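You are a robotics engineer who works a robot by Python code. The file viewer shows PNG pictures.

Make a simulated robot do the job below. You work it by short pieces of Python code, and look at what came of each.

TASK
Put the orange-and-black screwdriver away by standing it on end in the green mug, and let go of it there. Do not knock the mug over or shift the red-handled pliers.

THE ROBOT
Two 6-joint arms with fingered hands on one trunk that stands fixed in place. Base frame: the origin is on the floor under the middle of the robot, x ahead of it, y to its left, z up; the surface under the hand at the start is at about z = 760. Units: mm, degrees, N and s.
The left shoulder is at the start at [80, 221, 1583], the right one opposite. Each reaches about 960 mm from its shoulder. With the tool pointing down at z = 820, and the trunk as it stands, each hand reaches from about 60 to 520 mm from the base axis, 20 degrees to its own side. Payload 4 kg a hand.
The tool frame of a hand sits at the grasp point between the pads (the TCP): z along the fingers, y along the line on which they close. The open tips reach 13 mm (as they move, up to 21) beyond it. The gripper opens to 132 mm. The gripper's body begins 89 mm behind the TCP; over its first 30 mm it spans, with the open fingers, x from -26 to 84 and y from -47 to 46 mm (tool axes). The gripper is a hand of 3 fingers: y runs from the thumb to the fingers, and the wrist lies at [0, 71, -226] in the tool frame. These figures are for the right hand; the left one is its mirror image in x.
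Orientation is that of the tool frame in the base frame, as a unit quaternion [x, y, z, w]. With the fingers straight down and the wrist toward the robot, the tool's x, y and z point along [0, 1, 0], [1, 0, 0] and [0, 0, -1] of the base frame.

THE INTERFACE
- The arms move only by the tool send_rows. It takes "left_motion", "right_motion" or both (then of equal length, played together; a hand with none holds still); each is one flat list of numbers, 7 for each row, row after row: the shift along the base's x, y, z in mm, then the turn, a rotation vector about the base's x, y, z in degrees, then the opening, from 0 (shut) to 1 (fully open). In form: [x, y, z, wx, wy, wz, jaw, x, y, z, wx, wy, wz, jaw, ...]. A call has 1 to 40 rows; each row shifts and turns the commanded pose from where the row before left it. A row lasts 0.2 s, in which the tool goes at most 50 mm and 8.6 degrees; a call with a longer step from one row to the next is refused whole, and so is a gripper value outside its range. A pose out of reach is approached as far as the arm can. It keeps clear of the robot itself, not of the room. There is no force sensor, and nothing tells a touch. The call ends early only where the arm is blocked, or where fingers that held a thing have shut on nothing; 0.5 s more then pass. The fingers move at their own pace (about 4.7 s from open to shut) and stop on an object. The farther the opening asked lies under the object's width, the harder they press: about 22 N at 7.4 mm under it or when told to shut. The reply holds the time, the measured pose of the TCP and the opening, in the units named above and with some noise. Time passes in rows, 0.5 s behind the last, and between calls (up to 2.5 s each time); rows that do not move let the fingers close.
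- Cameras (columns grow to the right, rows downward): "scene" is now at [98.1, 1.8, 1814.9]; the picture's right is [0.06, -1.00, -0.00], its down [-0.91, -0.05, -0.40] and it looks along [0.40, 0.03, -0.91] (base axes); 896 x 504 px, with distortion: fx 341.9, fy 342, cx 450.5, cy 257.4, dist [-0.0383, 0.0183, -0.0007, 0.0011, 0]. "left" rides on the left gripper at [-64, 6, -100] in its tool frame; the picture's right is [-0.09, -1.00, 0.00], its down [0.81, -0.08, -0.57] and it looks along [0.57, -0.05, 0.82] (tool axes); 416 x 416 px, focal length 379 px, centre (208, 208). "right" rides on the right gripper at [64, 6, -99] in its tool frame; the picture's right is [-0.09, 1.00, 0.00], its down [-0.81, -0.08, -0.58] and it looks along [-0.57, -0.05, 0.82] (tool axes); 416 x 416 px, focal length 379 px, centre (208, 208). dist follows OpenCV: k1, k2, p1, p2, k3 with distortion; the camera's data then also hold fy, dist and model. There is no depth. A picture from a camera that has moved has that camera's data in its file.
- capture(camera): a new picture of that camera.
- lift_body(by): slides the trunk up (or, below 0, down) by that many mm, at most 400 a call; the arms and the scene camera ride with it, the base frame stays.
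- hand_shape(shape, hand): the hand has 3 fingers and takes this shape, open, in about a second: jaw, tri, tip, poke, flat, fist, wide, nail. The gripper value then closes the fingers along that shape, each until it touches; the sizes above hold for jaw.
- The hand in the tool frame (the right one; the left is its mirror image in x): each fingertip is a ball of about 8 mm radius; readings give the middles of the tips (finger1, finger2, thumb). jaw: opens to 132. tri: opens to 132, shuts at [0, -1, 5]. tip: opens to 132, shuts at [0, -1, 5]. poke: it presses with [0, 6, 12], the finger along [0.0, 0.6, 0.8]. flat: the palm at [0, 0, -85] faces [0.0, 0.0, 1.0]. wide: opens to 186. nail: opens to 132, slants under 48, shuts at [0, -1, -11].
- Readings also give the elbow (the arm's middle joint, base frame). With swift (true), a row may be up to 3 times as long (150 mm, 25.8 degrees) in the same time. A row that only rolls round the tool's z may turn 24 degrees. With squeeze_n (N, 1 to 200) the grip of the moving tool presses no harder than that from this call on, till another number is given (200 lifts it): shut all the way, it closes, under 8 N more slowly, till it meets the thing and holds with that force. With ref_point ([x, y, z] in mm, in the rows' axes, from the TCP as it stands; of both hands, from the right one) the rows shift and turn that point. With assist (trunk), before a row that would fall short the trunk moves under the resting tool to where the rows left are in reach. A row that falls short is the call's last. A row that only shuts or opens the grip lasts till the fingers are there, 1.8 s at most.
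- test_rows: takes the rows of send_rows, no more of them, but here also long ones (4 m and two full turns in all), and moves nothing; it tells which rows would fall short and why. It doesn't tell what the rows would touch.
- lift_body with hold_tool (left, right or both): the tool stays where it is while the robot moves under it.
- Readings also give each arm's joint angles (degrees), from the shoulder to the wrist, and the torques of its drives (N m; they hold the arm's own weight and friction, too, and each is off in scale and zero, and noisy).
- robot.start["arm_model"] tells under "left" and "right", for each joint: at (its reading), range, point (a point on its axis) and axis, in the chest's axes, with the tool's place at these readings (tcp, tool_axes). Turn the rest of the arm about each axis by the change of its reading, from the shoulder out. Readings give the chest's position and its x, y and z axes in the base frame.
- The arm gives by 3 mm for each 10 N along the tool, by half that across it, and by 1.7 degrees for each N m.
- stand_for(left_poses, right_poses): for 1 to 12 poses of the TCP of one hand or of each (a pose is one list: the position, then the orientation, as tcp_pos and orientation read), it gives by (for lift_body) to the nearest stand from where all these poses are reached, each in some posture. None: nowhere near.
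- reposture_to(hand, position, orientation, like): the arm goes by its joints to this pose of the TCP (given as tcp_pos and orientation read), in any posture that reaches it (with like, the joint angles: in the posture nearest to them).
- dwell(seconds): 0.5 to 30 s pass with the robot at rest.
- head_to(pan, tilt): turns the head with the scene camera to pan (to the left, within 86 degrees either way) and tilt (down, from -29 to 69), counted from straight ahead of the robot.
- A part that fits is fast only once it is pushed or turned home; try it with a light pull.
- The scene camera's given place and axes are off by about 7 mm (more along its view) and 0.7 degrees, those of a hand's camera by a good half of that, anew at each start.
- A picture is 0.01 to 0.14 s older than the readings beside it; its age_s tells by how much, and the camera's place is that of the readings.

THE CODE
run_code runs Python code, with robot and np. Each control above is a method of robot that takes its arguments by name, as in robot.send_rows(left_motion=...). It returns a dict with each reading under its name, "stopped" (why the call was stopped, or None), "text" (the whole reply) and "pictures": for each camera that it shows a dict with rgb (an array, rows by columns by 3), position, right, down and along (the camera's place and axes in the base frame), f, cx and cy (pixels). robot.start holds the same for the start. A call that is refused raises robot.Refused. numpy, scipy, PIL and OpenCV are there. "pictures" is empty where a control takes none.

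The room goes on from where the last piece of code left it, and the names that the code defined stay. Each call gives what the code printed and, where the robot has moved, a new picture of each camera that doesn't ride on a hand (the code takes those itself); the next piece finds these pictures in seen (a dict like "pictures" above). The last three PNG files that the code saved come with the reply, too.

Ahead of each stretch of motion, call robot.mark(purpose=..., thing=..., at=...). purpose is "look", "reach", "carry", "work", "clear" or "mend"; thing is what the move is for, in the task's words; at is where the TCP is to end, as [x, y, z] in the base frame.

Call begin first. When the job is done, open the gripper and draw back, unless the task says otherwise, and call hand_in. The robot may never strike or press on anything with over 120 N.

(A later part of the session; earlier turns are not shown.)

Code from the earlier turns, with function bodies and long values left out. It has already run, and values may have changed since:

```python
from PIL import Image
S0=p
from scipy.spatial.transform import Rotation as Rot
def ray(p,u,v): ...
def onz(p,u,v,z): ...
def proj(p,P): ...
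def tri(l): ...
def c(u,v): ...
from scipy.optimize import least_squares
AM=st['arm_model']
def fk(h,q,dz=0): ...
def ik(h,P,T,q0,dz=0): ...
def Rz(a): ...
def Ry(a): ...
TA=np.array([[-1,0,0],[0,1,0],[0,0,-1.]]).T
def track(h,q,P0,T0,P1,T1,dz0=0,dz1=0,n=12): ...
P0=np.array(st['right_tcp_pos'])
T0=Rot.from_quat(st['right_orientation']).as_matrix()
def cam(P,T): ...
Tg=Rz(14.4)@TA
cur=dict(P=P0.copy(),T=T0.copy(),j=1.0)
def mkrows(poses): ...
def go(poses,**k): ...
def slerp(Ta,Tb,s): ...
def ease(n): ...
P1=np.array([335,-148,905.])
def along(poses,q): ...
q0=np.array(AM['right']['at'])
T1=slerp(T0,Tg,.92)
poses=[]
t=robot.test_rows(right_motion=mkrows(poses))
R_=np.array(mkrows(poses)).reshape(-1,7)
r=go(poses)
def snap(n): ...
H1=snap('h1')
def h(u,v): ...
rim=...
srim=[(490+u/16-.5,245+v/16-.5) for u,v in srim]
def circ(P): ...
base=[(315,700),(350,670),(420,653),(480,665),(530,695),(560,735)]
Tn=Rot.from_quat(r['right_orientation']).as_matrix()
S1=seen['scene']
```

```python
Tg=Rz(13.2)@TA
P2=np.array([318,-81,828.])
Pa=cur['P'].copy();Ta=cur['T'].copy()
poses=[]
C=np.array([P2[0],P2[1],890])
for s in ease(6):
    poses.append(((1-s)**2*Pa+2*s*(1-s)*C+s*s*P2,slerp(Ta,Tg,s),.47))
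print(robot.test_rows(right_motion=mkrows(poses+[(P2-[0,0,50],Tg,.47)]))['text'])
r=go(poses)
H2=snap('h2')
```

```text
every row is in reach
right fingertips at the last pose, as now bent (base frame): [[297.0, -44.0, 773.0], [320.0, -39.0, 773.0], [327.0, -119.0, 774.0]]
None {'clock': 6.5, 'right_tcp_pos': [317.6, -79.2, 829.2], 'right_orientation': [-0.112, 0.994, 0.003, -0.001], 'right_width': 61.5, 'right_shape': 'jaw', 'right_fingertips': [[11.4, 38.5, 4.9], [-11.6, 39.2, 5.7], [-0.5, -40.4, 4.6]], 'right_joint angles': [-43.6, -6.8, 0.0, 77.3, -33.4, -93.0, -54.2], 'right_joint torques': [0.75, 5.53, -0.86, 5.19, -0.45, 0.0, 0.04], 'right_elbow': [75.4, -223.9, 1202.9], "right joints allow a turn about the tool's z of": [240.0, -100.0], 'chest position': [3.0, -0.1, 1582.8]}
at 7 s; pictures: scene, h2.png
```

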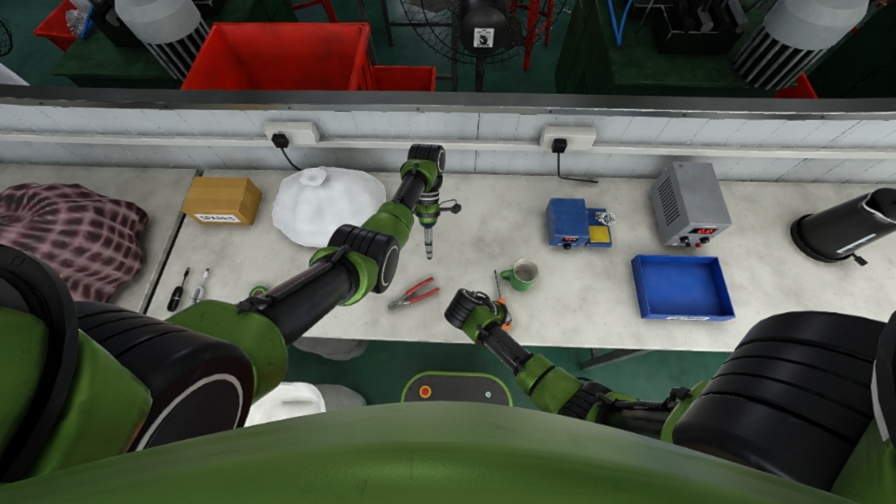

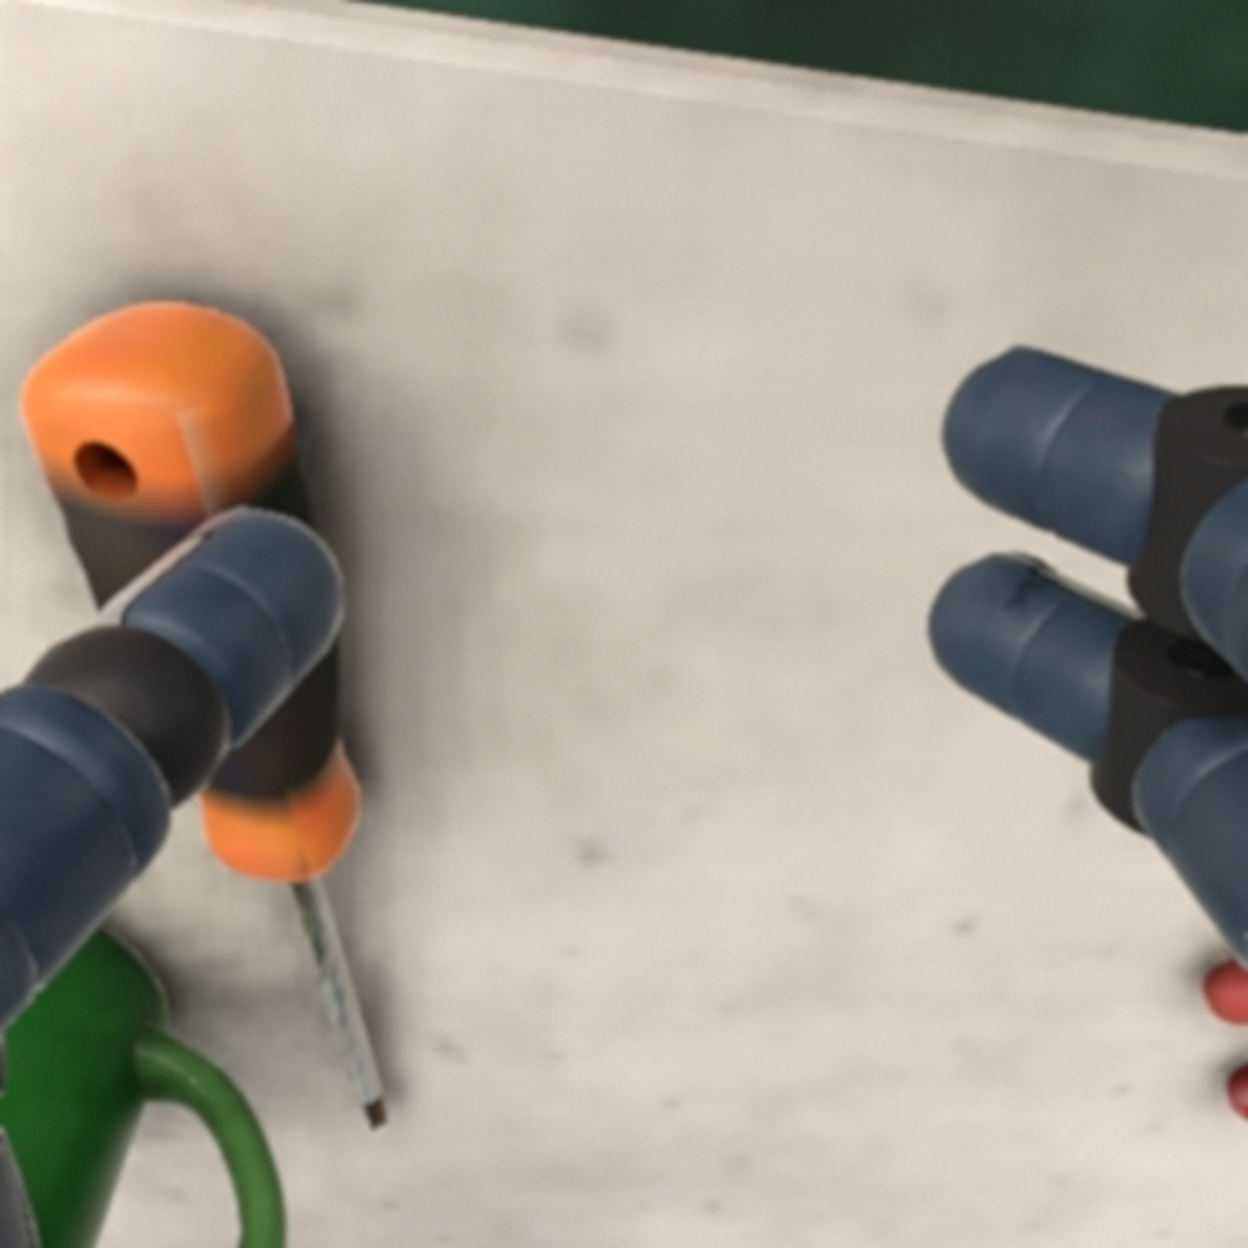

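```python
S2=robot.capture(camera='scene')['pictures']['scene']
Image.fromarray(S2['rgb']).crop((370,230,570,370)).resize((1200,840),Image.BICUBIC).save('s.png')
H3=snap('h3')
print(np.abs(H3['rgb'].astype(float)-H2['rgb']).mean())
for z in(772,777,782):
  print(z,'tip',onz(H2,*h(378,1126),z))
  for a,b in(((22,400),(292,400)),((205,820),(360,805))):
    A=onz(H2,*h(*a),z);B=onz(H2,*h(*b),z);print('   ',(A+B)/2,np.linalg.norm(A-B))
  print('   shaft',onz(H2,*h(306,885),z))
# table marks seen in both hand pictures
for a,b in(((750,110),(588,328)),((915,580),(590,852)),((787,780),(448,1048))):
    print(onz(H1,*h(*a),760),onz(H2,*h(*b),760))
print([onz(H2,*h(*b),760) for b in[(335,298),(963,925),(712,1205)]])
print([onz(H1,*h(*b),760) for b in[(470,250),(1005,928),(1142,1022)]])
```

```text
26.6609055257643
772 tip [ 516.4 -112.5  772. ]
    [ 330.7 -146.1  772. ] 39.566254028532384
    [ 413.2 -131.2  772. ] 30.14771029891534
   shaft [ 432.8 -127.3  772. ]
777 tip [ 508.  -111.7  777. ]
    [ 328.2 -144.2  777. ] 38.302963670022415
    [ 408.1 -129.9  777. ] 29.18513972743018
   shaft [ 427.  -126.1  777. ]
782 tip [ 499.6 -110.9  782. ]
    [ 325.7 -142.4  782. ] 37.03967331151244
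    [ 403.  -128.5  782. ] 28.22256915594503
   shaft [ 421.3 -124.8  782. ]
[ 316.2 -121.2  760. ] [316.1 -84.2 760. ]
[427.7 -70.5 760. ] [429. -71. 760.]
[497.3 -97.  760. ] [500.7 -97.7 760. ]
[array([ 316.4, -122.4,  760. ]), array([441.7,  13.9, 760. ]), array([564.9, -21. , 760. ])]
[array([ 344.6, -179.2,  760. ]), array([561.6, -20.1, 760. ]), array([610.5,  37.9, 760. ])]
at 7 s; pictures: s.png, h3.png
```

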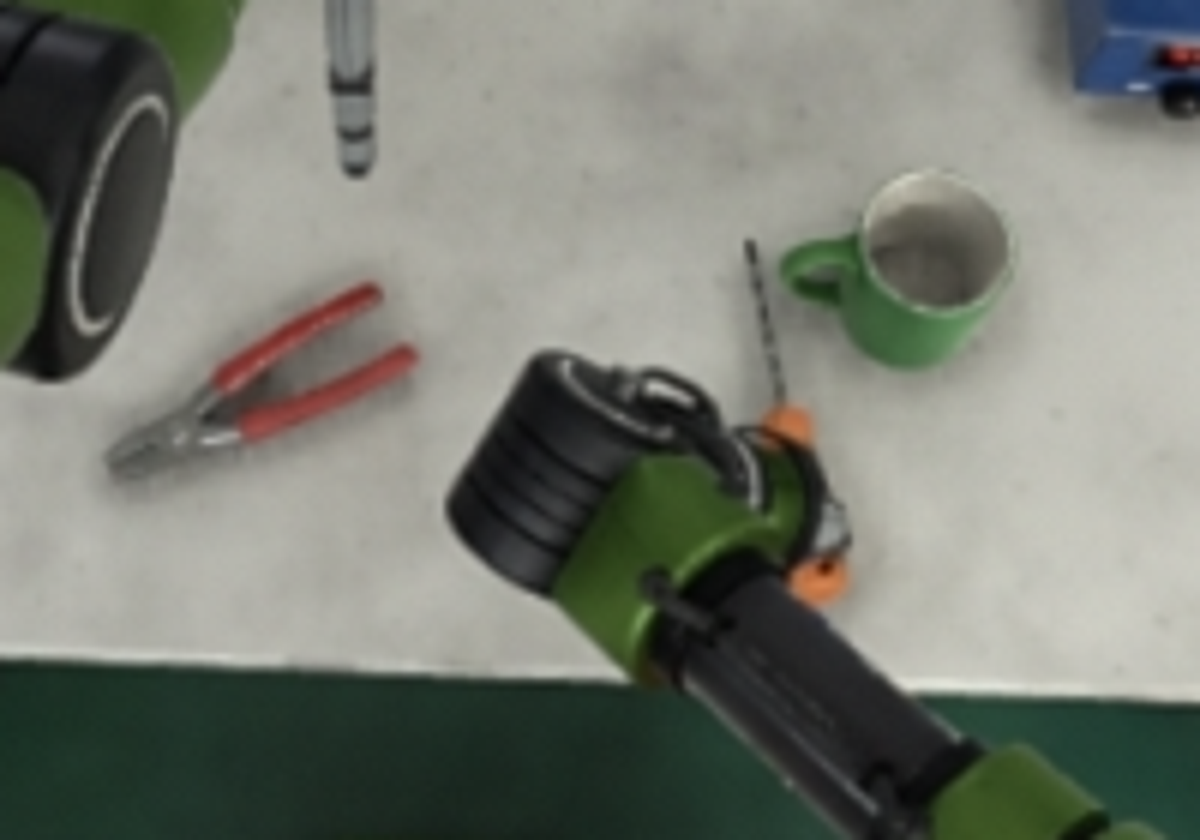

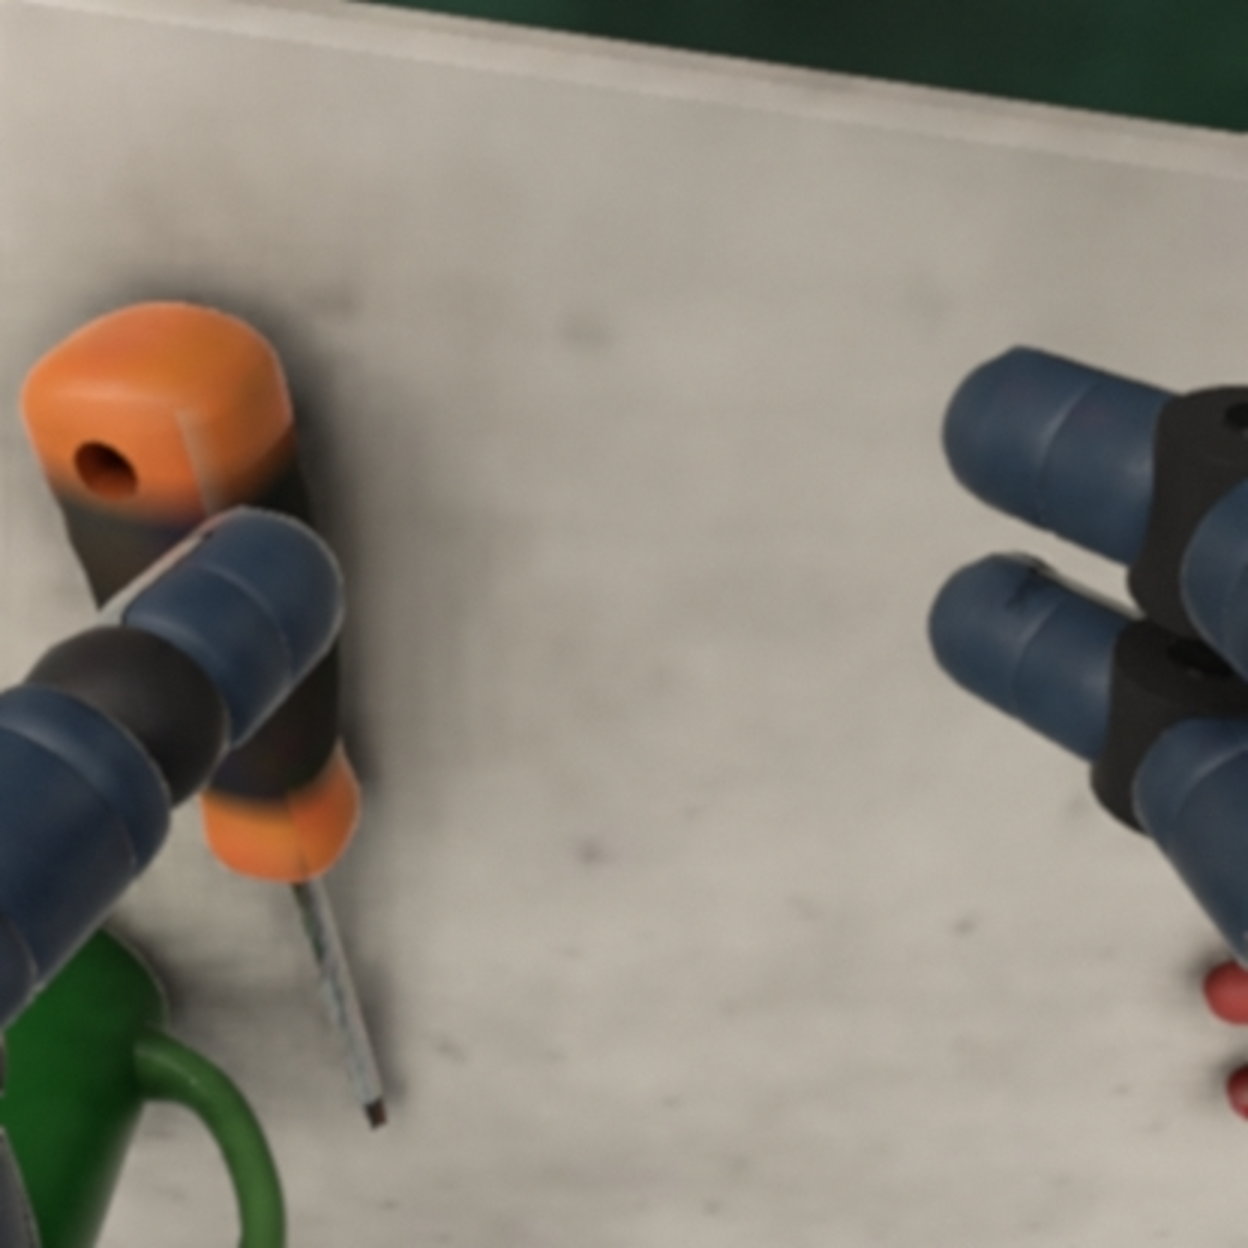

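```python
for a,b in(((750,110),(335,298)),((915,580),(590,852)),((787,780),(448,1048)),((1005,928),(712,1205))):
    print(tri([ray(H1,*h(*a)),ray(H2,*h(*b))]))
print('mug handle',tri([ray(H1,*h(720,910)),ray(S2,*c(779,270))]))
print('tip',tri([ray(H2,*h(378,1126)),ray(S2,*c(749,241))]))
Tg=Rz(10.3)@TA
P3=np.array([364,-140.5,815.])
robot.mark(purpose='reach',thing='orange-and-black screwdriver',at=[364,-140,779])
Pa=cur['P'].copy();Ta=cur['T'].copy()
C=np.array([P3[0]-4,P3[1]+5,836])
poses=[((1-s)**2*Pa+2*s*(1-s)*C+s*s*P3,slerp(Ta,Tg,s),.47) for s in ease(5)]
r=go(poses)
H4=snap('h4')
```

```text
(array([ 315.3, -121.6,  763.3]), [np.float64(0.2162776189667674), np.float64(0.21627761896690367)])
(array([425.8, -71.4, 763.1]), [np.float64(0.04710372574925384), np.float64(0.04710372574926157)])
(array([493.1, -97.7, 764.9]), [np.float64(0.35422252238917834), np.float64(0.3542225223891494)])
(array([555.2, -23. , 765.3]), [np.float64(0.109222150376725), np.float64(0.10922215037670104)])
mug handle (array([ 486.1, -123.3,  819.8]), [np.float64(2.0418075330126384), np.float64(2.04180753301256)])
tip (array([ 523.4, -114.3,  767.9]), [np.float64(1.167975662604281), np.float64(1.16797566260433)])
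None {'clock': 8.2, 'right_tcp_pos': [362.9, -138.1, 816.5], 'right_orientation': [-0.089, 0.996, 0.002, -0.001], 'right_width': 61.5, 'right_shape': 'jaw', 'right_fingertips': [[11.4, 38.5, 4.9], [-11.6, 39.2, 5.7], [-0.5, -40.4, 4.6]], 'right_joint angles': [-29.3, -5.1, 0.0, 73.3, -37.4, -84.7, -61.9], 'right_joint torques': [-0.19, 6.07, -0.89, 5.13, -0.54, 0.04, 0.0], 'right_elbow': [87.7, -223.3, 1206.7], "right joints allow a turn about the tool's z of": [250.0, -80.0], 'chest position': [3.1, -0.3, 1582.8]}
at 8 s; pictures: scene, h4.png
```

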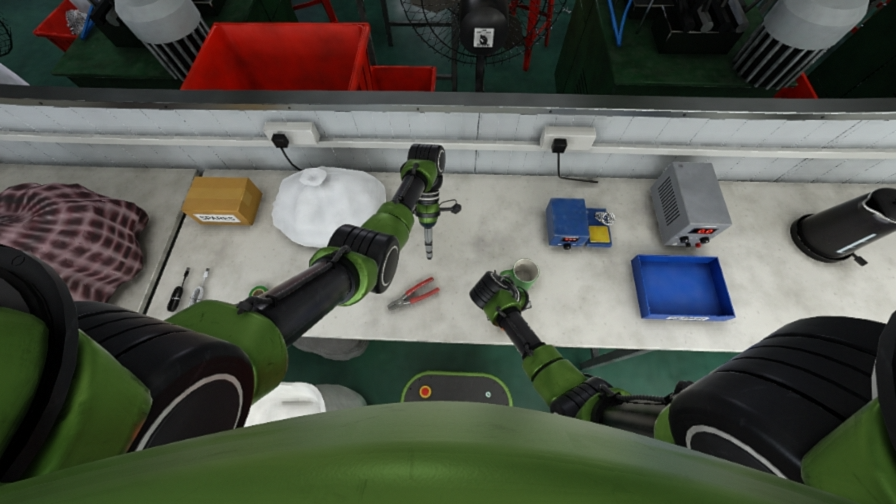

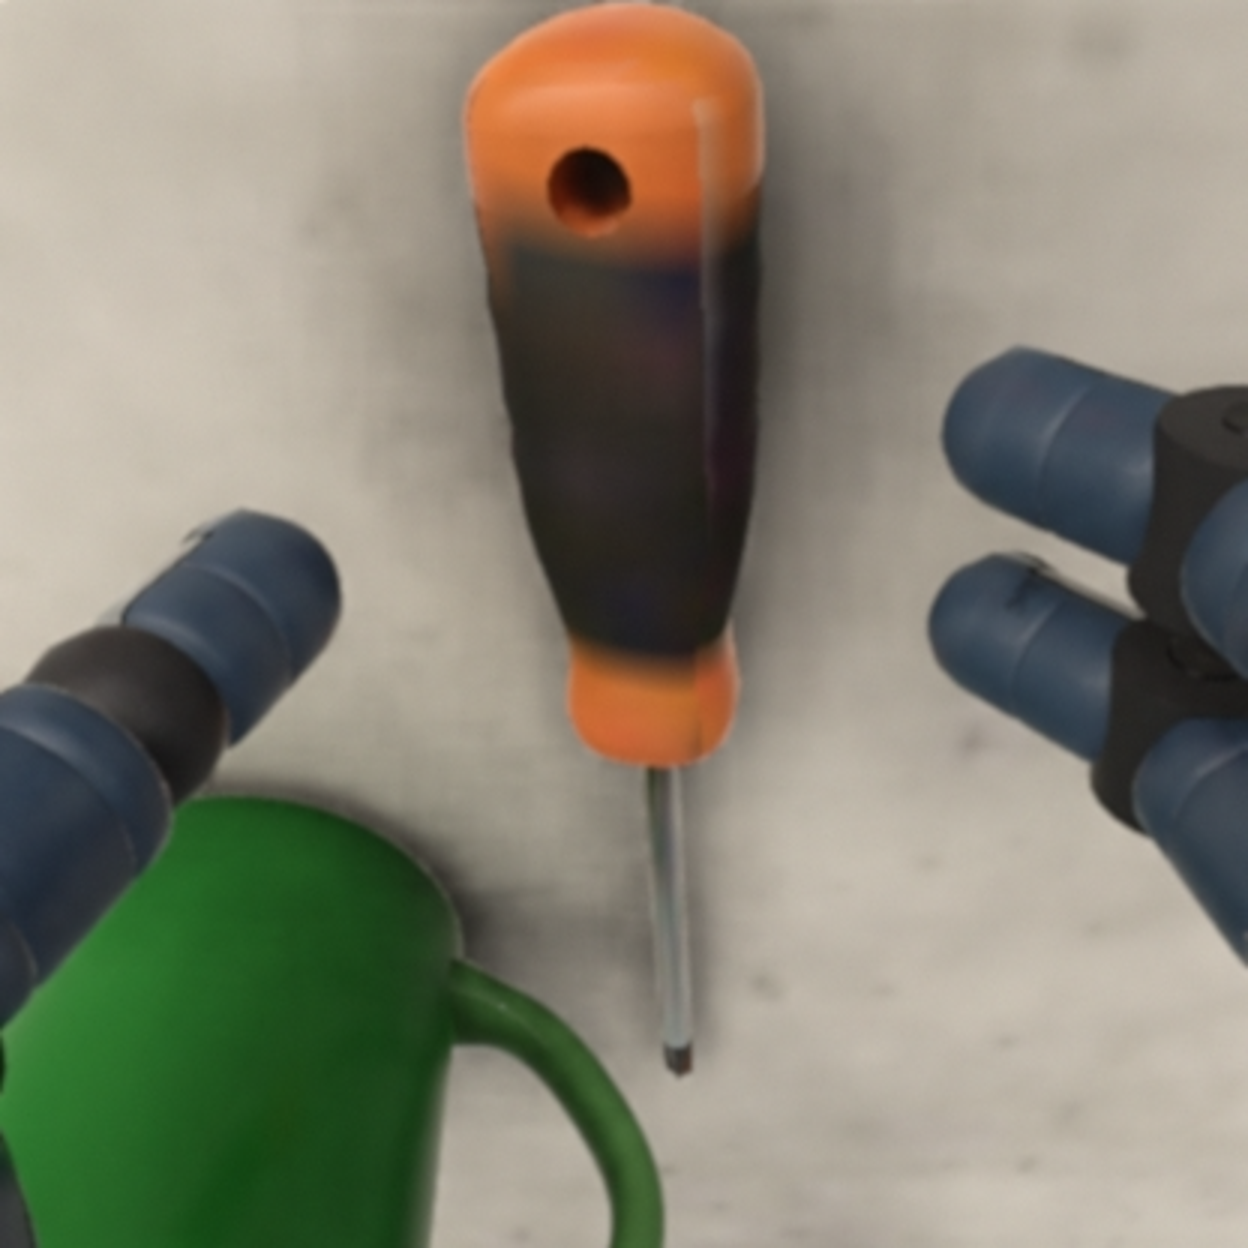

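```python
for n,a,b in(('hole',(105,469),(590,191)),('tip',(378,1128),(680,1076)),('spot1',(588,328),(1100,45)),('spot2',(590,852),(973,738)),('spot3',(448,1048),(765,987)),('collar',(283,812),(654,695)),('butt',(157,400),(615,112))):
    print(n,tri([ray(H2,*h(*a)),ray(H4,*h(*b))]))
for z in(777,):
  for a,b in(((465,120),(765,120)),((490,280),(762,280)),((505,380),(759,380)),((514,460),(757,460)),((535,550),(746,550)),((568,635),(730,630)),((568,700),(739,690))):
    A=onz(H4,*h(*a),z);B=onz(H4,*h(*b),z);print('   ',(A+B)/2,np.linalg.norm(A-B))
print(onz(H4,*h(615,3),775))
```

```text
hole (array([ 330.1, -144.8,  795.6]), [np.float64(0.3910267051145616), np.float64(0.3910267051145342)])
tip (array([ 517.9, -112.6,  771.5]), [np.float64(0.0886803905231059), np.float64(0.08868039052318266)])
spot1 (array([315.7, -84. , 762.3]), [np.float64(0.5002967067826085), np.float64(0.5002967067824652)])
spot2 (array([424.3, -71.4, 764.8]), [np.float64(0.17301910611025995), np.float64(0.17301910611038412)])
spot3 (array([494.1, -97.3, 765.1]), [np.float64(0.4679256375139124), np.float64(0.46792563751398353)])
collar (array([ 409.6, -129.7,  776.3]), [np.float64(0.7996434834822265), np.float64(0.7996434834822502)])
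butt (array([ 325.3, -142.3,  782.5]), [np.float64(0.2365231703143262), np.float64(0.2365231703143399)])
    [ 327.  -142.3  777. ] 34.36755671564671
    [ 345.2 -139.4  777. ] 33.68114809268849
    [ 358.2 -137.5  777. ] 33.12728380029368
    [ 369.7 -136.   777. ] 33.10262468706132
    [ 383.8 -134.   777. ] 30.258155502725764
    [ 398.2 -131.3  777. ] 24.41516116022092
    [ 410.  -129.5  777. ] 26.837824773797042
[ 315.4 -143.3  775. ]
at 8 s; pictures: none, as the robot has not moved
```

```python
P4=np.array([361,-140.3,778.5])
Pa=cur['P'].copy()
poses=[(Pa+(P4-Pa)*s,Tg,.47-.07*s) for s in ease(4)]+[(P4,Tg,0.)]
r=go(poses)
H5=snap('h5')
```

```text
None {'clock': 11.0, 'right_tcp_pos': [361.1, -138.6, 779.6], 'right_orientation': [-0.089, 0.996, 0.002, -0.001], 'right_width': 28.7, 'right_shape': 'jaw', 'right_fingertips': [[11.4, 22.8, 4.5], [-12.3, 22.1, 5.0], [-0.5, -21.9, 2.8]], 'right_joint angles': [-29.6, -1.7, 0.0, 62.3, -38.0, -78.8, -56.9], 'right_joint torques': [-0.16, 7.08, -0.97, 5.13, -0.45, -0.14, -0.03], 'right_elbow': [102.2, -206.8, 1209.5], "right joints allow a turn about the tool's z of": [250.0, -80.0], 'chest position': [3.4, -0.3, 1582.7]}
at 11 s; pictures: scene, h5.png
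```

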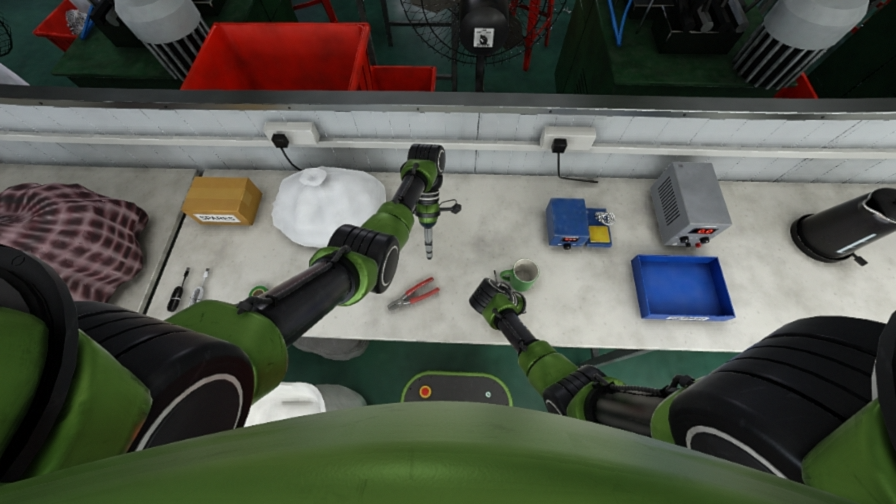

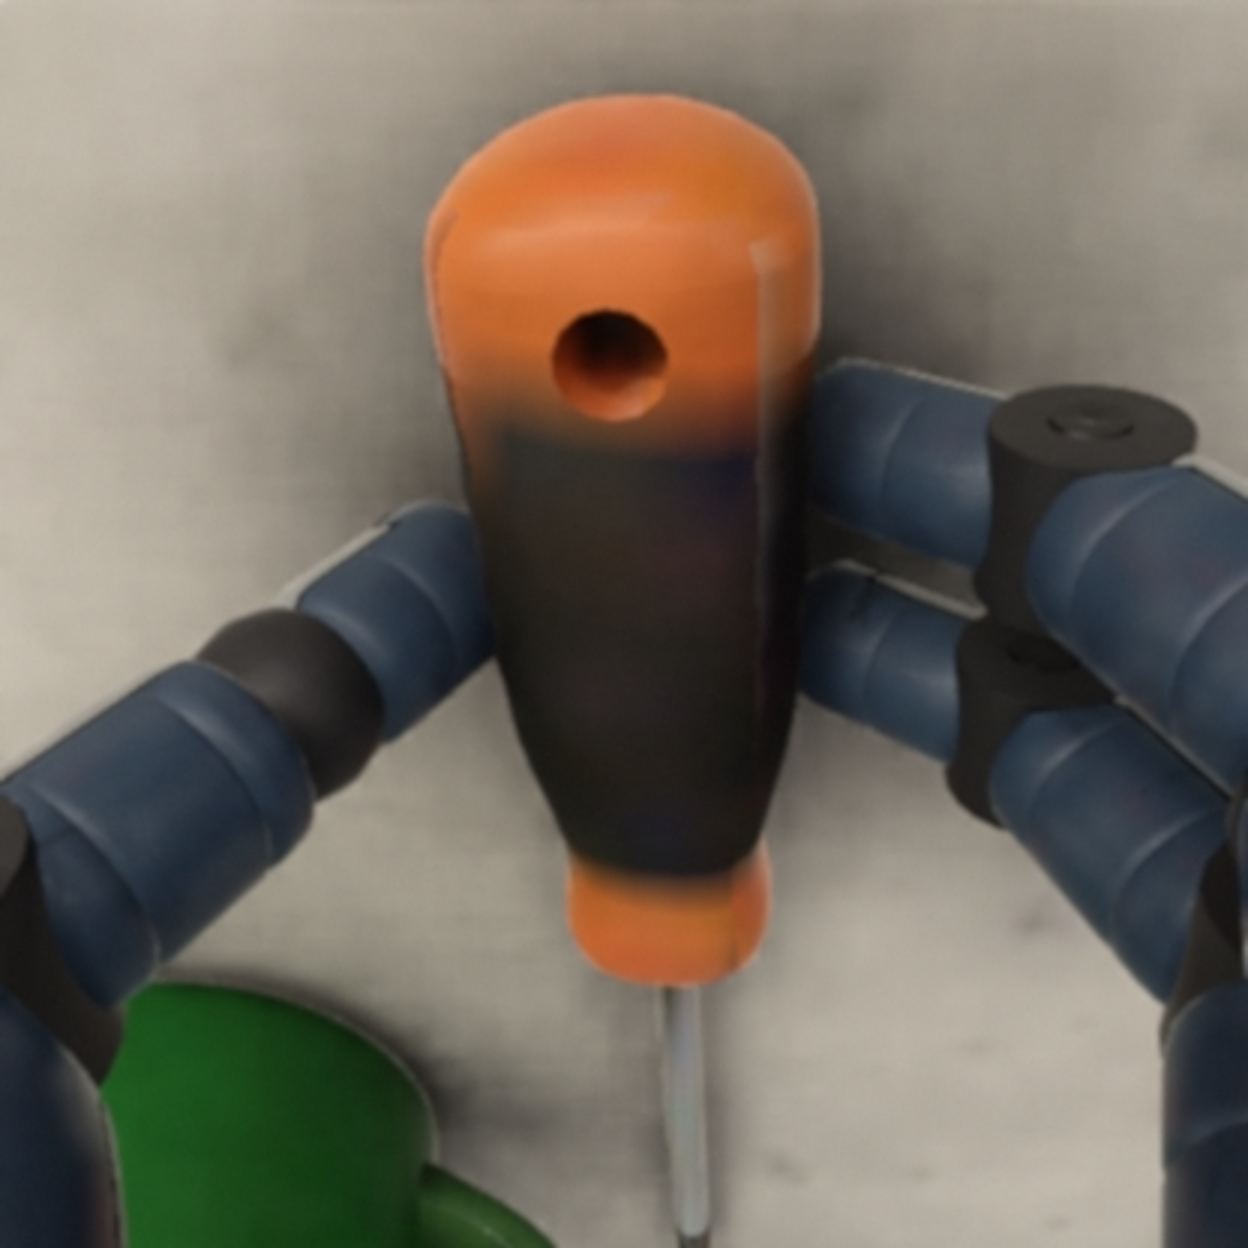

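```python
Tm=Rot.from_quat(r['right_orientation']).as_matrix();Pm=np.array(r['right_tcp_pos'])
tipT=Tm.T@(np.array([519,-113,770.])-Pm);print(tipT,(proj(H5,[519,-113,770.])+.5)*3)
M=np.array([492,-200.5,0])
qn=np.array(r['right_joint angles'])
def plan(yaw,n=18):
    Tf=Rz(yaw)@Ry(61)@TA; u=Rz(yaw)@[1,0,0]
    Pup=M-8*u+[0,0,880]-Tf@tipT; Pdn=M-26*u+[0,0,770]-Tf@tipT
    Pa=cur['P'];Ta=cur['T']
    B=[Pa,Pa+[0,10,110],Pup+[-50,0,5],Pup]
    ps=[]
    for s in ease(n):
        P=(1-s)**3*B[0]+3*s*(1-s)**2*B[1]+3*s*s*(1-s)*B[2]+s**3*B[3]
        sr=np.clip((s-.08)/.92,0,1)**1.2
        ps.append((P,slerp(Ta,Tf,sr),0.))
    return ps,[(Pup+(Pdn-Pup)*s,Tf,0.) for s in(.33,.66,1)]
for yaw in(60,75,90):
    a,b=plan(yaw);q=qn;ms=[]
    for P,T,j in a+b:
        q,e,m=ik('right',P,T,q);ms.append(m)
    print(yaw,min(ms),q,e)
a,b=plan(80)
along(a+b,qn)
for P,T,j in a+b: print(P+T@tipT)
R_=np.array(mkrows(a)).reshape(-1,7);print(np.linalg.norm(R_[:,:3],axis=1).max(),np.linalg.norm(R_[:,3:6],axis=1).max())
print(robot.test_rows(right_motion=mkrows(a+b))['text'])
```

```text
[-160.    -2.8    9.3] [[ 688.3 1264. ]]
60 14.059653747369907 [ -20.    18.8    0.    38.7  -68.4  -83.3 -128. ] 6.985187244755251e-13
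75 15.570183153434044 [ -20.5   11.4    0.    49.8  -74.2  -72.7 -135.6] 1.1090387874388016e-11
90 9.142907942394146 [ -19.8    5.2    0.    57.9  -79.3  -59.7 -141.1] 2.8160502728727638e-12
[ 361.1 -139.8  786.9] [-29.2  -2.3   0.   64.4 -38.1 -80.  -58.2] 0.0 35.0
[ 361.7 -140.1  799. ] [-29.1  -3.4   0.   68.1 -37.9 -81.9 -59.8] 0.0 33.1
[ 363.1 -142.   814.5] [-28.9  -4.3   0.   71.9 -38.2 -84.3 -62.8] 0.0 30.7
[ 365.6 -146.2  832.9] [-28.7  -4.6   0.   75.2 -39.5 -87.2 -68. ] 0.0 27.8
[ 369.5 -153.1  853.6] [-28.3  -4.6   0.   78.4 -41.3 -90.  -74.5] 0.0 25.0
[ 375.  -162.8  876.1] [-27.7  -4.2   0.   81.2 -43.7 -92.4 -82.2] 0.0 22.6
[ 381.9 -175.   899.3] [-26.8  -3.6   0.   83.6 -46.6 -94.1 -90.7] 0.0 20.9
[ 390.2 -189.2  922.4] [-25.8  -2.8   0.   85.5 -49.8 -94.9 -99.8] 0.0 20.1
[ 399.6 -204.5  944.6] [ -24.8   -1.9    0.    86.8  -53.   -94.8 -109. ] 0.0 20.2
[ 409.9 -220.   964.9] [ -23.9   -1.     0.    87.5  -56.   -93.8 -117.9] 0.0 21.2
[ 420.6 -234.6  982.6] [ -23.1   -0.1    0.    87.7  -58.8  -92.1 -126.3] 0.0 22.9
[ 431.2 -247.6  997.2] [ -22.5    0.6    0.    87.4  -61.2  -89.9 -133.8] 0.0 25.1
[ 441.5 -258.3 1008.4] [ -22.2    1.2    0.    86.7  -63.2  -87.4 -140.4] 0.0 27.6
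[ 451.  -266.3 1016.4] [ -22.     1.7    0.    85.7  -64.9  -84.8 -146. ] 0.0 26.0
[ 459.4 -271.6 1021.3] [ -22.     2.     0.    84.5  -66.3  -82.4 -150.6] 0.0 21.4
[ 466.4 -274.7 1023.7] [ -22.2    2.3    0.    83.2  -67.5  -80.2 -154.2] 0.0 17.8
[ 472.  -275.9 1024.5] [ -22.5    2.5    0.    82.   -68.4  -78.5 -156.8] 0.0 15.2
[ 475.8 -276.2 1024.4] [ -22.7    2.7    0.    81.   -69.   -77.3 -158.5] 0.0 13.5
[ 474.7 -282.1  988.1] [ -22.     3.8    0.    73.3  -70.6  -74.4 -152.5] 0.0 19.5
[ 473.7 -287.9  951.8] [ -21.2    5.8    0.    64.3  -72.8  -71.5 -145.8] 0.0 26.2
[ 472.6 -293.9  914.4] [ -20.4    9.2    0.    52.7  -75.9  -68.6 -137.6] 0.0 34.4
[ 519.  -114.   777.6]
[ 519.6 -114.3  789.7]
[ 520.5 -113.9  803.1]
[ 521.2 -111.9  815.6]
[ 522.1 -111.   828.6]
[ 523.  -112.1  841.4]
[ 523.5 -115.6  853.7]
[ 523.5 -121.5  864.7]
[ 522.5 -129.7  874.1]
[ 520.6 -139.6  881.5]
[ 517.7 -150.8  886.7]
[ 514.  -162.3  889.7]
[ 509.6 -173.6  890.7]
[ 505.  -183.9  890. ]
[ 500.5 -192.7  888. ]
[ 496.4 -199.8  885.3]
[ 493.  -205.   882.4]
[ 490.6 -208.4  880. ]
[ 489.6 -214.2  843.7]
[ 488.5 -220.1  807.4]
[ 487.5 -226.1  770. ]
28.53743217391824 7.572339833469633
every row is in reach
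right fingertips at the last pose, as now bent (base frame): [[448.0, -299.0, 923.0], [451.0, -287.0, 902.0], [493.0, -299.0, 914.0]]
at 11 s; pictures: scene
```

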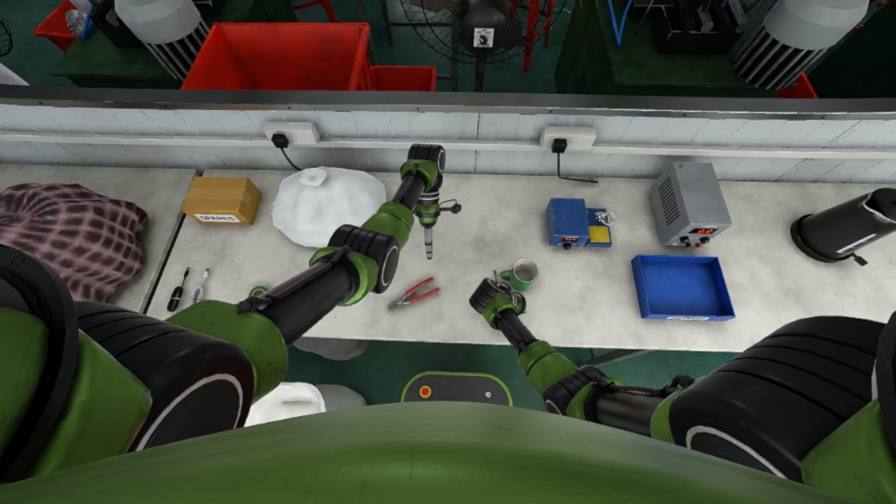

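```python
yaw=80
Tf=Rz(yaw)@Ry(61)@TA; u=Rz(yaw)@[1,0,0]
Pup=M+6*u+[0,0,880]-Tf@tipT; Pdn=M+26*u+[0,0,770]-Tf@tipT
Pa=cur['P'];Ta=cur['T']
B=[Pa,Pa+[-3,42,110],Pup+[-60,10,5],Pup]
a=[]
for s in ease(18):
    P=(1-s)**3*B[0]+3*s*(1-s)**2*B[1]+3*s*s*(1-s)*B[2]+s**3*B[3]
    sr=np.clip((s-.06)/.94,0,1)**1.2
    a.append((P,slerp(Ta,Tf,sr),0.))
b=[(Pup+(Pdn-Pup)*s,Tf,0.) for s in(.33,.66,1)]
hp=np.array([[487,y,z] for y,z in[(-160,772),(-145,782),(-133,797),(-125,812),(-123,822),(-127,835),(-138,845),(-160,848)]])
mp=np.array([[492+40*np.cos(t),-200+40*np.sin(t),z] for t in np.linspace(0,6.28,60) for z in(800,830,855)])
Lp=np.array(fk('left',AM['left']['at'])[2][3:]+[np.array([566,22,1043]),np.array([485,87,960]),np.array([514,87,1050])])
q=qn
for P,T,j in a+b:
    sh=np.array([P+T@tipT*s for s in np.linspace(.35,1,30)])
    q,e,m=ik('right',P,T,q);W=fk('right',q)[2][5]
    print(P,P+T@tipT,'handle',np.linalg.norm(sh[:,None]-hp,axis=2).min().round(),'mug',np.linalg.norm(sh[:,None]-mp,axis=2).min().round(),'marg',round(m),'wrist',W,np.linalg.norm(Lp-W,axis=1).min().round())
R_=np.array(mkrows(a)).reshape(-1,7);print(np.linalg.norm(R_[:,:3],axis=1).max(),np.linalg.norm(R_[:,3:6],axis=1).max())
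print(robot.test_rows(right_motion=mkrows(a+b))['text'])
```

```text
[ 360.9 -137.5  786.9] [ 518.8 -111.7  777.6] handle 24.0 mug 47.0 marg 35 wrist [ 348.3  -67.9 1012.5] 213.0
[ 361.1 -134.7  799. ] [ 519.  -108.9  789.6] handle 19.0 mug 46.0 marg 33 wrist [ 348.6  -65.  1024.6] 214.0
[ 362.1 -133.1  814.5] [ 518.9 -102.9  801.2] handle 18.0 mug 51.0 marg 30 wrist [ 352.3  -59.  1038.8] 212.0
[ 364.1 -133.8  832.9] [518.9 -97.2 813.4] handle 18.0 mug 55.0 marg 26 wrist [ 358.1  -52.7 1054.9] 209.0
[ 367.5 -137.4  853.6] [519.1 -93.1 826.2] handle 23.0 mug 55.0 marg 23 wrist [ 365.6  -47.5 1072.3] 201.0
[ 372.4 -144.3  876.1] [519.2 -91.7 839.1] handle 26.0 mug 53.0 marg 21 wrist [ 374.7  -43.9 1090.1] 195.0
[ 378.8 -154.4  899.3] [519.  -93.4 851.4] handle 34.0 mug 50.0 marg 19 wrist [ 384.6  -42.1 1107.3] 192.0
[ 386.7 -167.2  922.4] [518.4 -98.2 862.6] handle 39.0 mug 49.0 marg 18 wrist [ 395.   -42.1 1122.9] 190.0
[ 396.  -181.9  944.6] [ 517.2 -106.1  872.2] handle 45.0 mug 50.0 marg 18 wrist [ 405.2  -43.6 1136.2] 191.0
[ 406.2 -197.4  964.9] [ 515.3 -116.5  879.9] handle 48.0 mug 49.0 marg 19 wrist [ 414.6  -46.1 1146.5] 192.0
[ 417.1 -212.6  982.6] [ 512.8 -128.5  885.4] handle 49.0 mug 46.0 marg 20 wrist [ 422.9  -49.  1153.3] 194.0
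[ 428.3 -226.6  997.2] [ 509.7 -141.3  888.7] handle 49.0 mug 40.0 marg 23 wrist [ 429.7  -52.  1156.6] 192.0
[ 439.3 -238.6 1008.4] [ 506.3 -154.   890. ] handle 47.0 mug 36.0 marg 25 wrist [ 434.9  -54.4 1156.7] 190.0
[ 449.7 -248.  1016.4] [ 502.9 -165.8  889.5] handle 45.0 mug 35.0 marg 27 wrist [ 438.6  -56.  1154.1] 186.0
[ 459.1 -254.7 1021.3] [ 499.7 -176.   887.7] handle 45.0 mug 36.0 marg 22 wrist [ 440.9  -56.8 1149.5] 182.0
[ 467.2 -259.1 1023.7] [ 496.8 -184.3  885.1] handle 45.0 mug 38.0 marg 19 wrist [ 442.2  -56.9 1143.8] 178.0
[ 473.7 -261.4 1024.5] [ 494.6 -190.5  882.3] handle 47.0 mug 41.0 marg 16 wrist [ 442.7  -56.3 1138.2] 174.0
[ 478.2 -262.4 1024.4] [ 493.  -194.6  880. ] handle 48.0 mug 43.0 marg 14 wrist [ 442.9  -55.7 1133.7] 171.0
[ 479.3 -255.9  988.1] [ 494.2 -188.1  843.7] handle 29.0 mug 30.0 marg 21 wrist [ 444.   -49.2 1097.4] 151.0
[ 480.5 -249.4  951.8] [ 495.3 -181.6  807.4] handle 37.0 mug 23.0 marg 29 wrist [ 445.2  -42.7 1061.1] 138.0
[ 481.7 -242.7  914.4] [ 496.5 -174.9  770. ] handle 18.0 mug 22.0 marg 38 wrist [ 446.3  -36.  1023.7] 134.0
28.11634775667477 7.4344144701964465
every row is in reach
right fingertips at the last pose, as now bent (base frame): [[457.0, -247.0, 923.0], [460.0, -236.0, 902.0], [501.0, -248.0, 914.0]]
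at 11 s; pictures: scene
```

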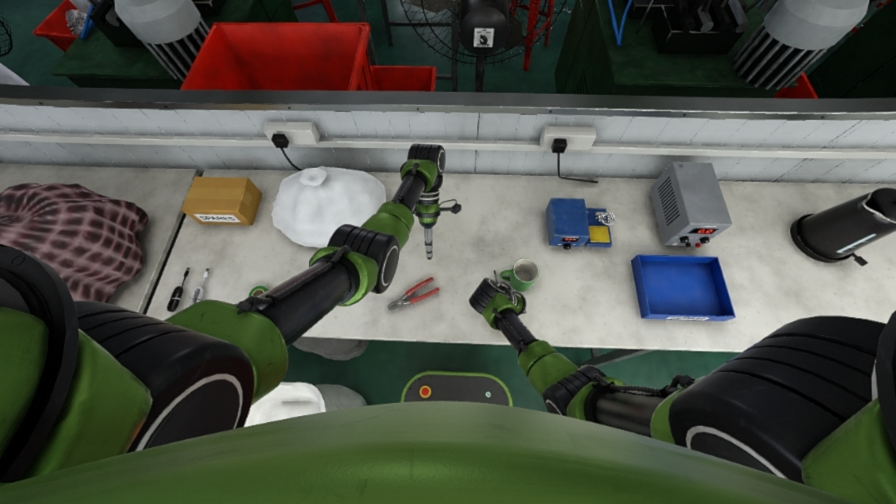

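```python
robot.mark(purpose='carry',thing='orange-and-black screwdriver',at=[round(float(x)) for x in Pdn])
r=go(a)
H6=snap('h6')
S3=robot.capture(camera='scene')['pictures']['scene']
Image.fromarray(S3['rgb']).crop((400,200,600,340)).resize((1200,840),Image.BICUBIC).save('s.png')
Tm=Rot.from_quat(r['right_orientation']).as_matrix();Pm=np.array(r['right_tcp_pos'])
print('tip',Pm+Tm@tipT,(proj(S3,Pm+Tm@tipT)+.5-[400,200])*6)
```

```text
None {'clock': 15.3, 'right_tcp_pos': [478.3, -259.7, 1023.4], 'right_orientation': [-0.554, 0.662, -0.324, -0.388], 'right_width': 28.8, 'right_shape': 'jaw', 'right_fingertips': [[11.4, 22.8, 4.5], [-12.3, 22.1, 5.0], [-0.5, -21.9, 2.8]], 'right_joint angles': [-24.9, 3.5, 0.0, 80.4, -68.8, -79.5, -157.6], 'right_joint torques': [-0.17, 9.97, -0.9, 7.03, -1.13, 0.14, -0.28], 'right_elbow': [134.5, -196.4, 1210.7], "right joints allow a turn about the tool's z of": [70.0, -10.0], 'chest position': [4.9, 1.0, 1582.6]}
tip [ 493.4 -191.2  879.3] [[748.5 402.6]]
at 15 s; pictures: scene, h6.png, s.png
```

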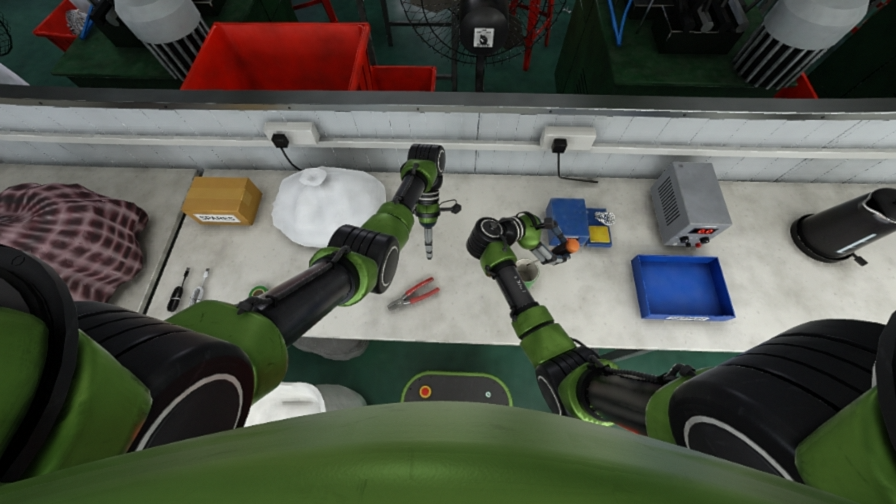

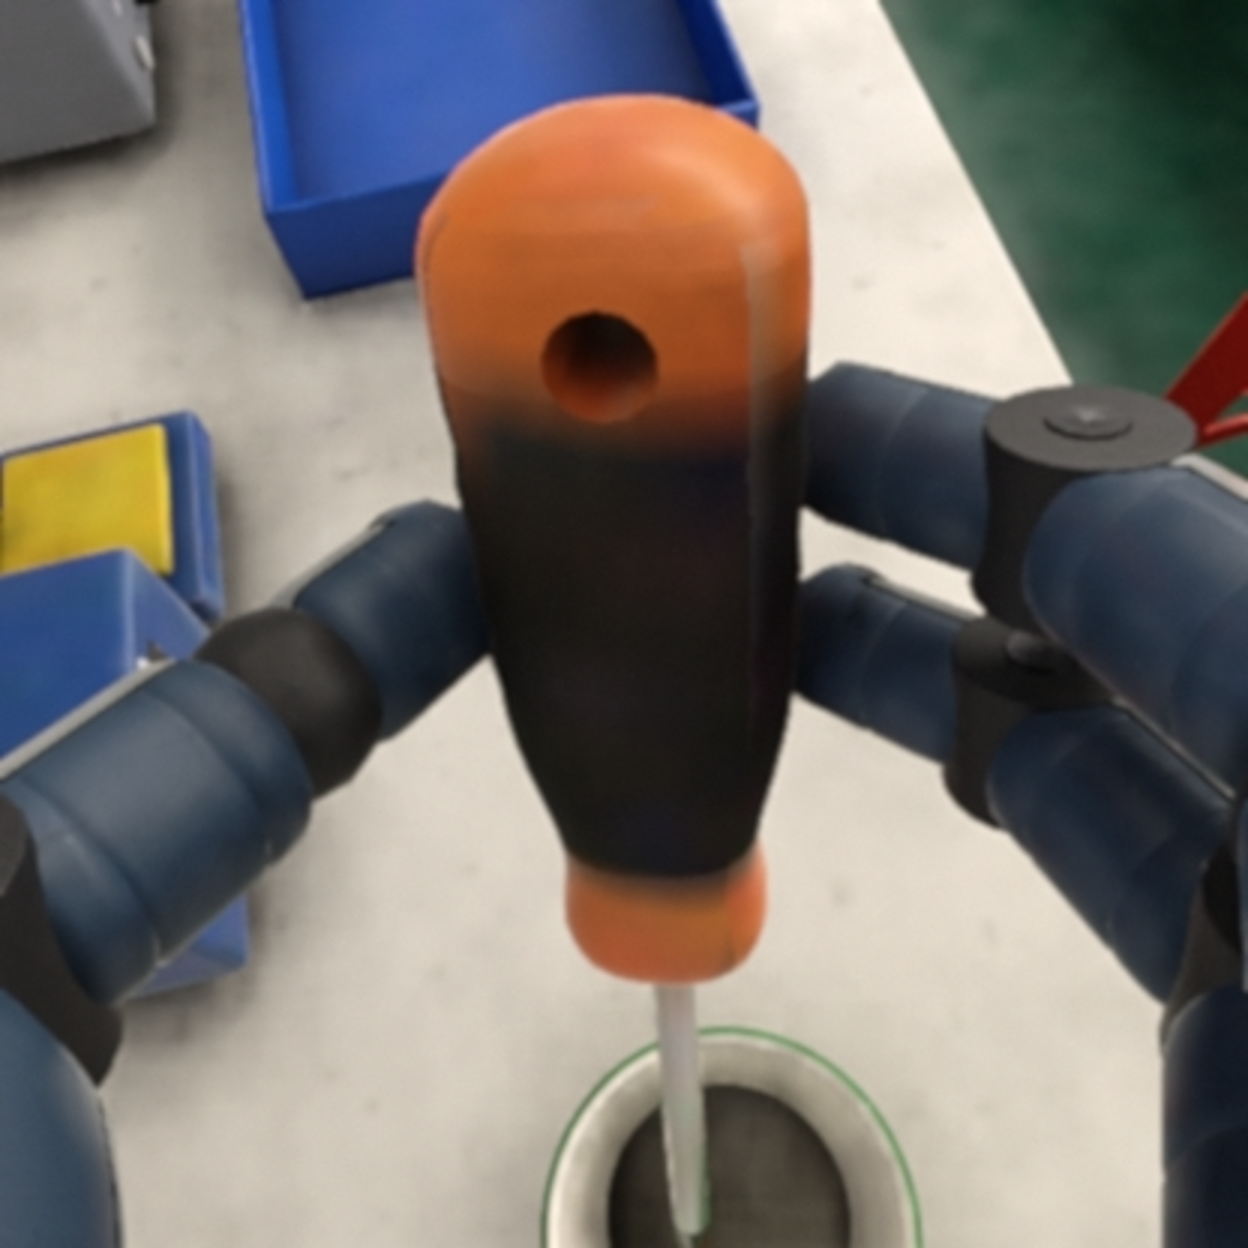

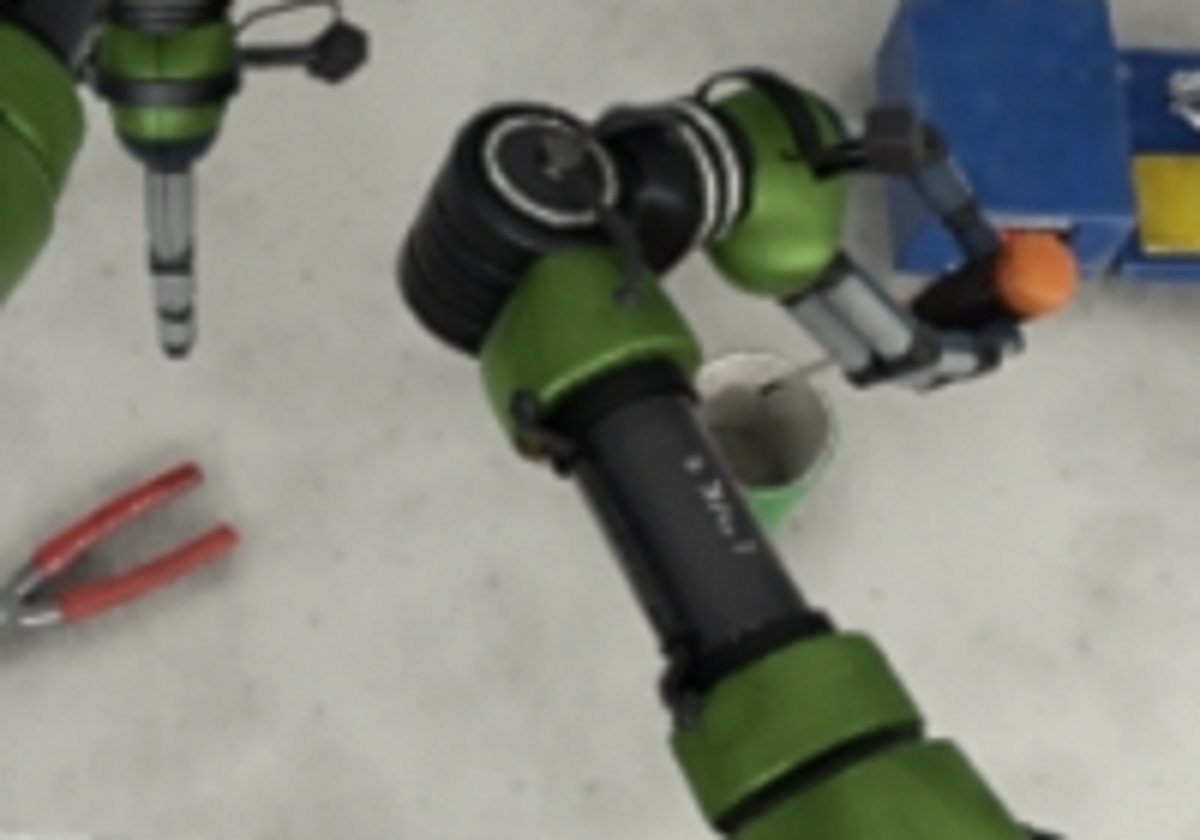

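```python
rim6=[(541,1240),(552,1165),(590,1095),(645,1048),(730,1027),(800,1045),(860,1093),(903,1160),(922,1240)]
bot6=[(609,1230),(618,1165),(650,1113),(730,1085),(780,1100),(825,1145),(851,1225)]
for z in(850,855,860): print(z,circ(np.array([onz(H6,*h(*a_),z) for a_ in rim6])))
for z in(762,767,772,780): print(z,circ(np.array([onz(H6,*h(*a_),z) for a_ in bot6])))
print('tip',tri([ray(S3,400+760/6-.5,200+393/6-.5),ray(H6,*h(692,1262))]))
print('rim centre in scene',(proj(S3,[[492,-200,855]])+.5-[400,200])*6)
print(circ(np.array([onz(S3,400+u_/6-.5,200+v_/6-.5,855) for u_,v_ in[(700,368),(750,350),(805,370),(833,425),(815,475),(770,494)]])))
print(S3['position'],S0['position'])
```

```text
850 (array([ 484.4, -192.6,   40.9]), np.float64(0.21))
855 (array([ 484.4, -192.8,   40.1]), np.float64(0.2))
860 (array([ 484.3, -193. ,   39.4]), np.float64(0.2))
762 (array([ 484.7, -192.3,   34.4]), np.float64(0.24))
767 (array([ 484.6, -192.4,   33.9]), np.float64(0.24))
772 (array([ 484.6, -192.6,   33.5]), np.float64(0.24))
780 (array([ 484.5, -192.8,   32.7]), np.float64(0.23))
tip (array([ 491. , -191.7,  899.4]), [np.float64(1.2128924162765773), np.float64(1.2128924162764716)])
rim centre in scene [[756.6 424.4]]
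(array([ 493.7, -199.7,   39.2]), np.float64(0.23))
[  97.4    3.5 1814.9] [  98.1    1.8 1814.9]
at 15 s; pictures: none, as the robot has not moved
```

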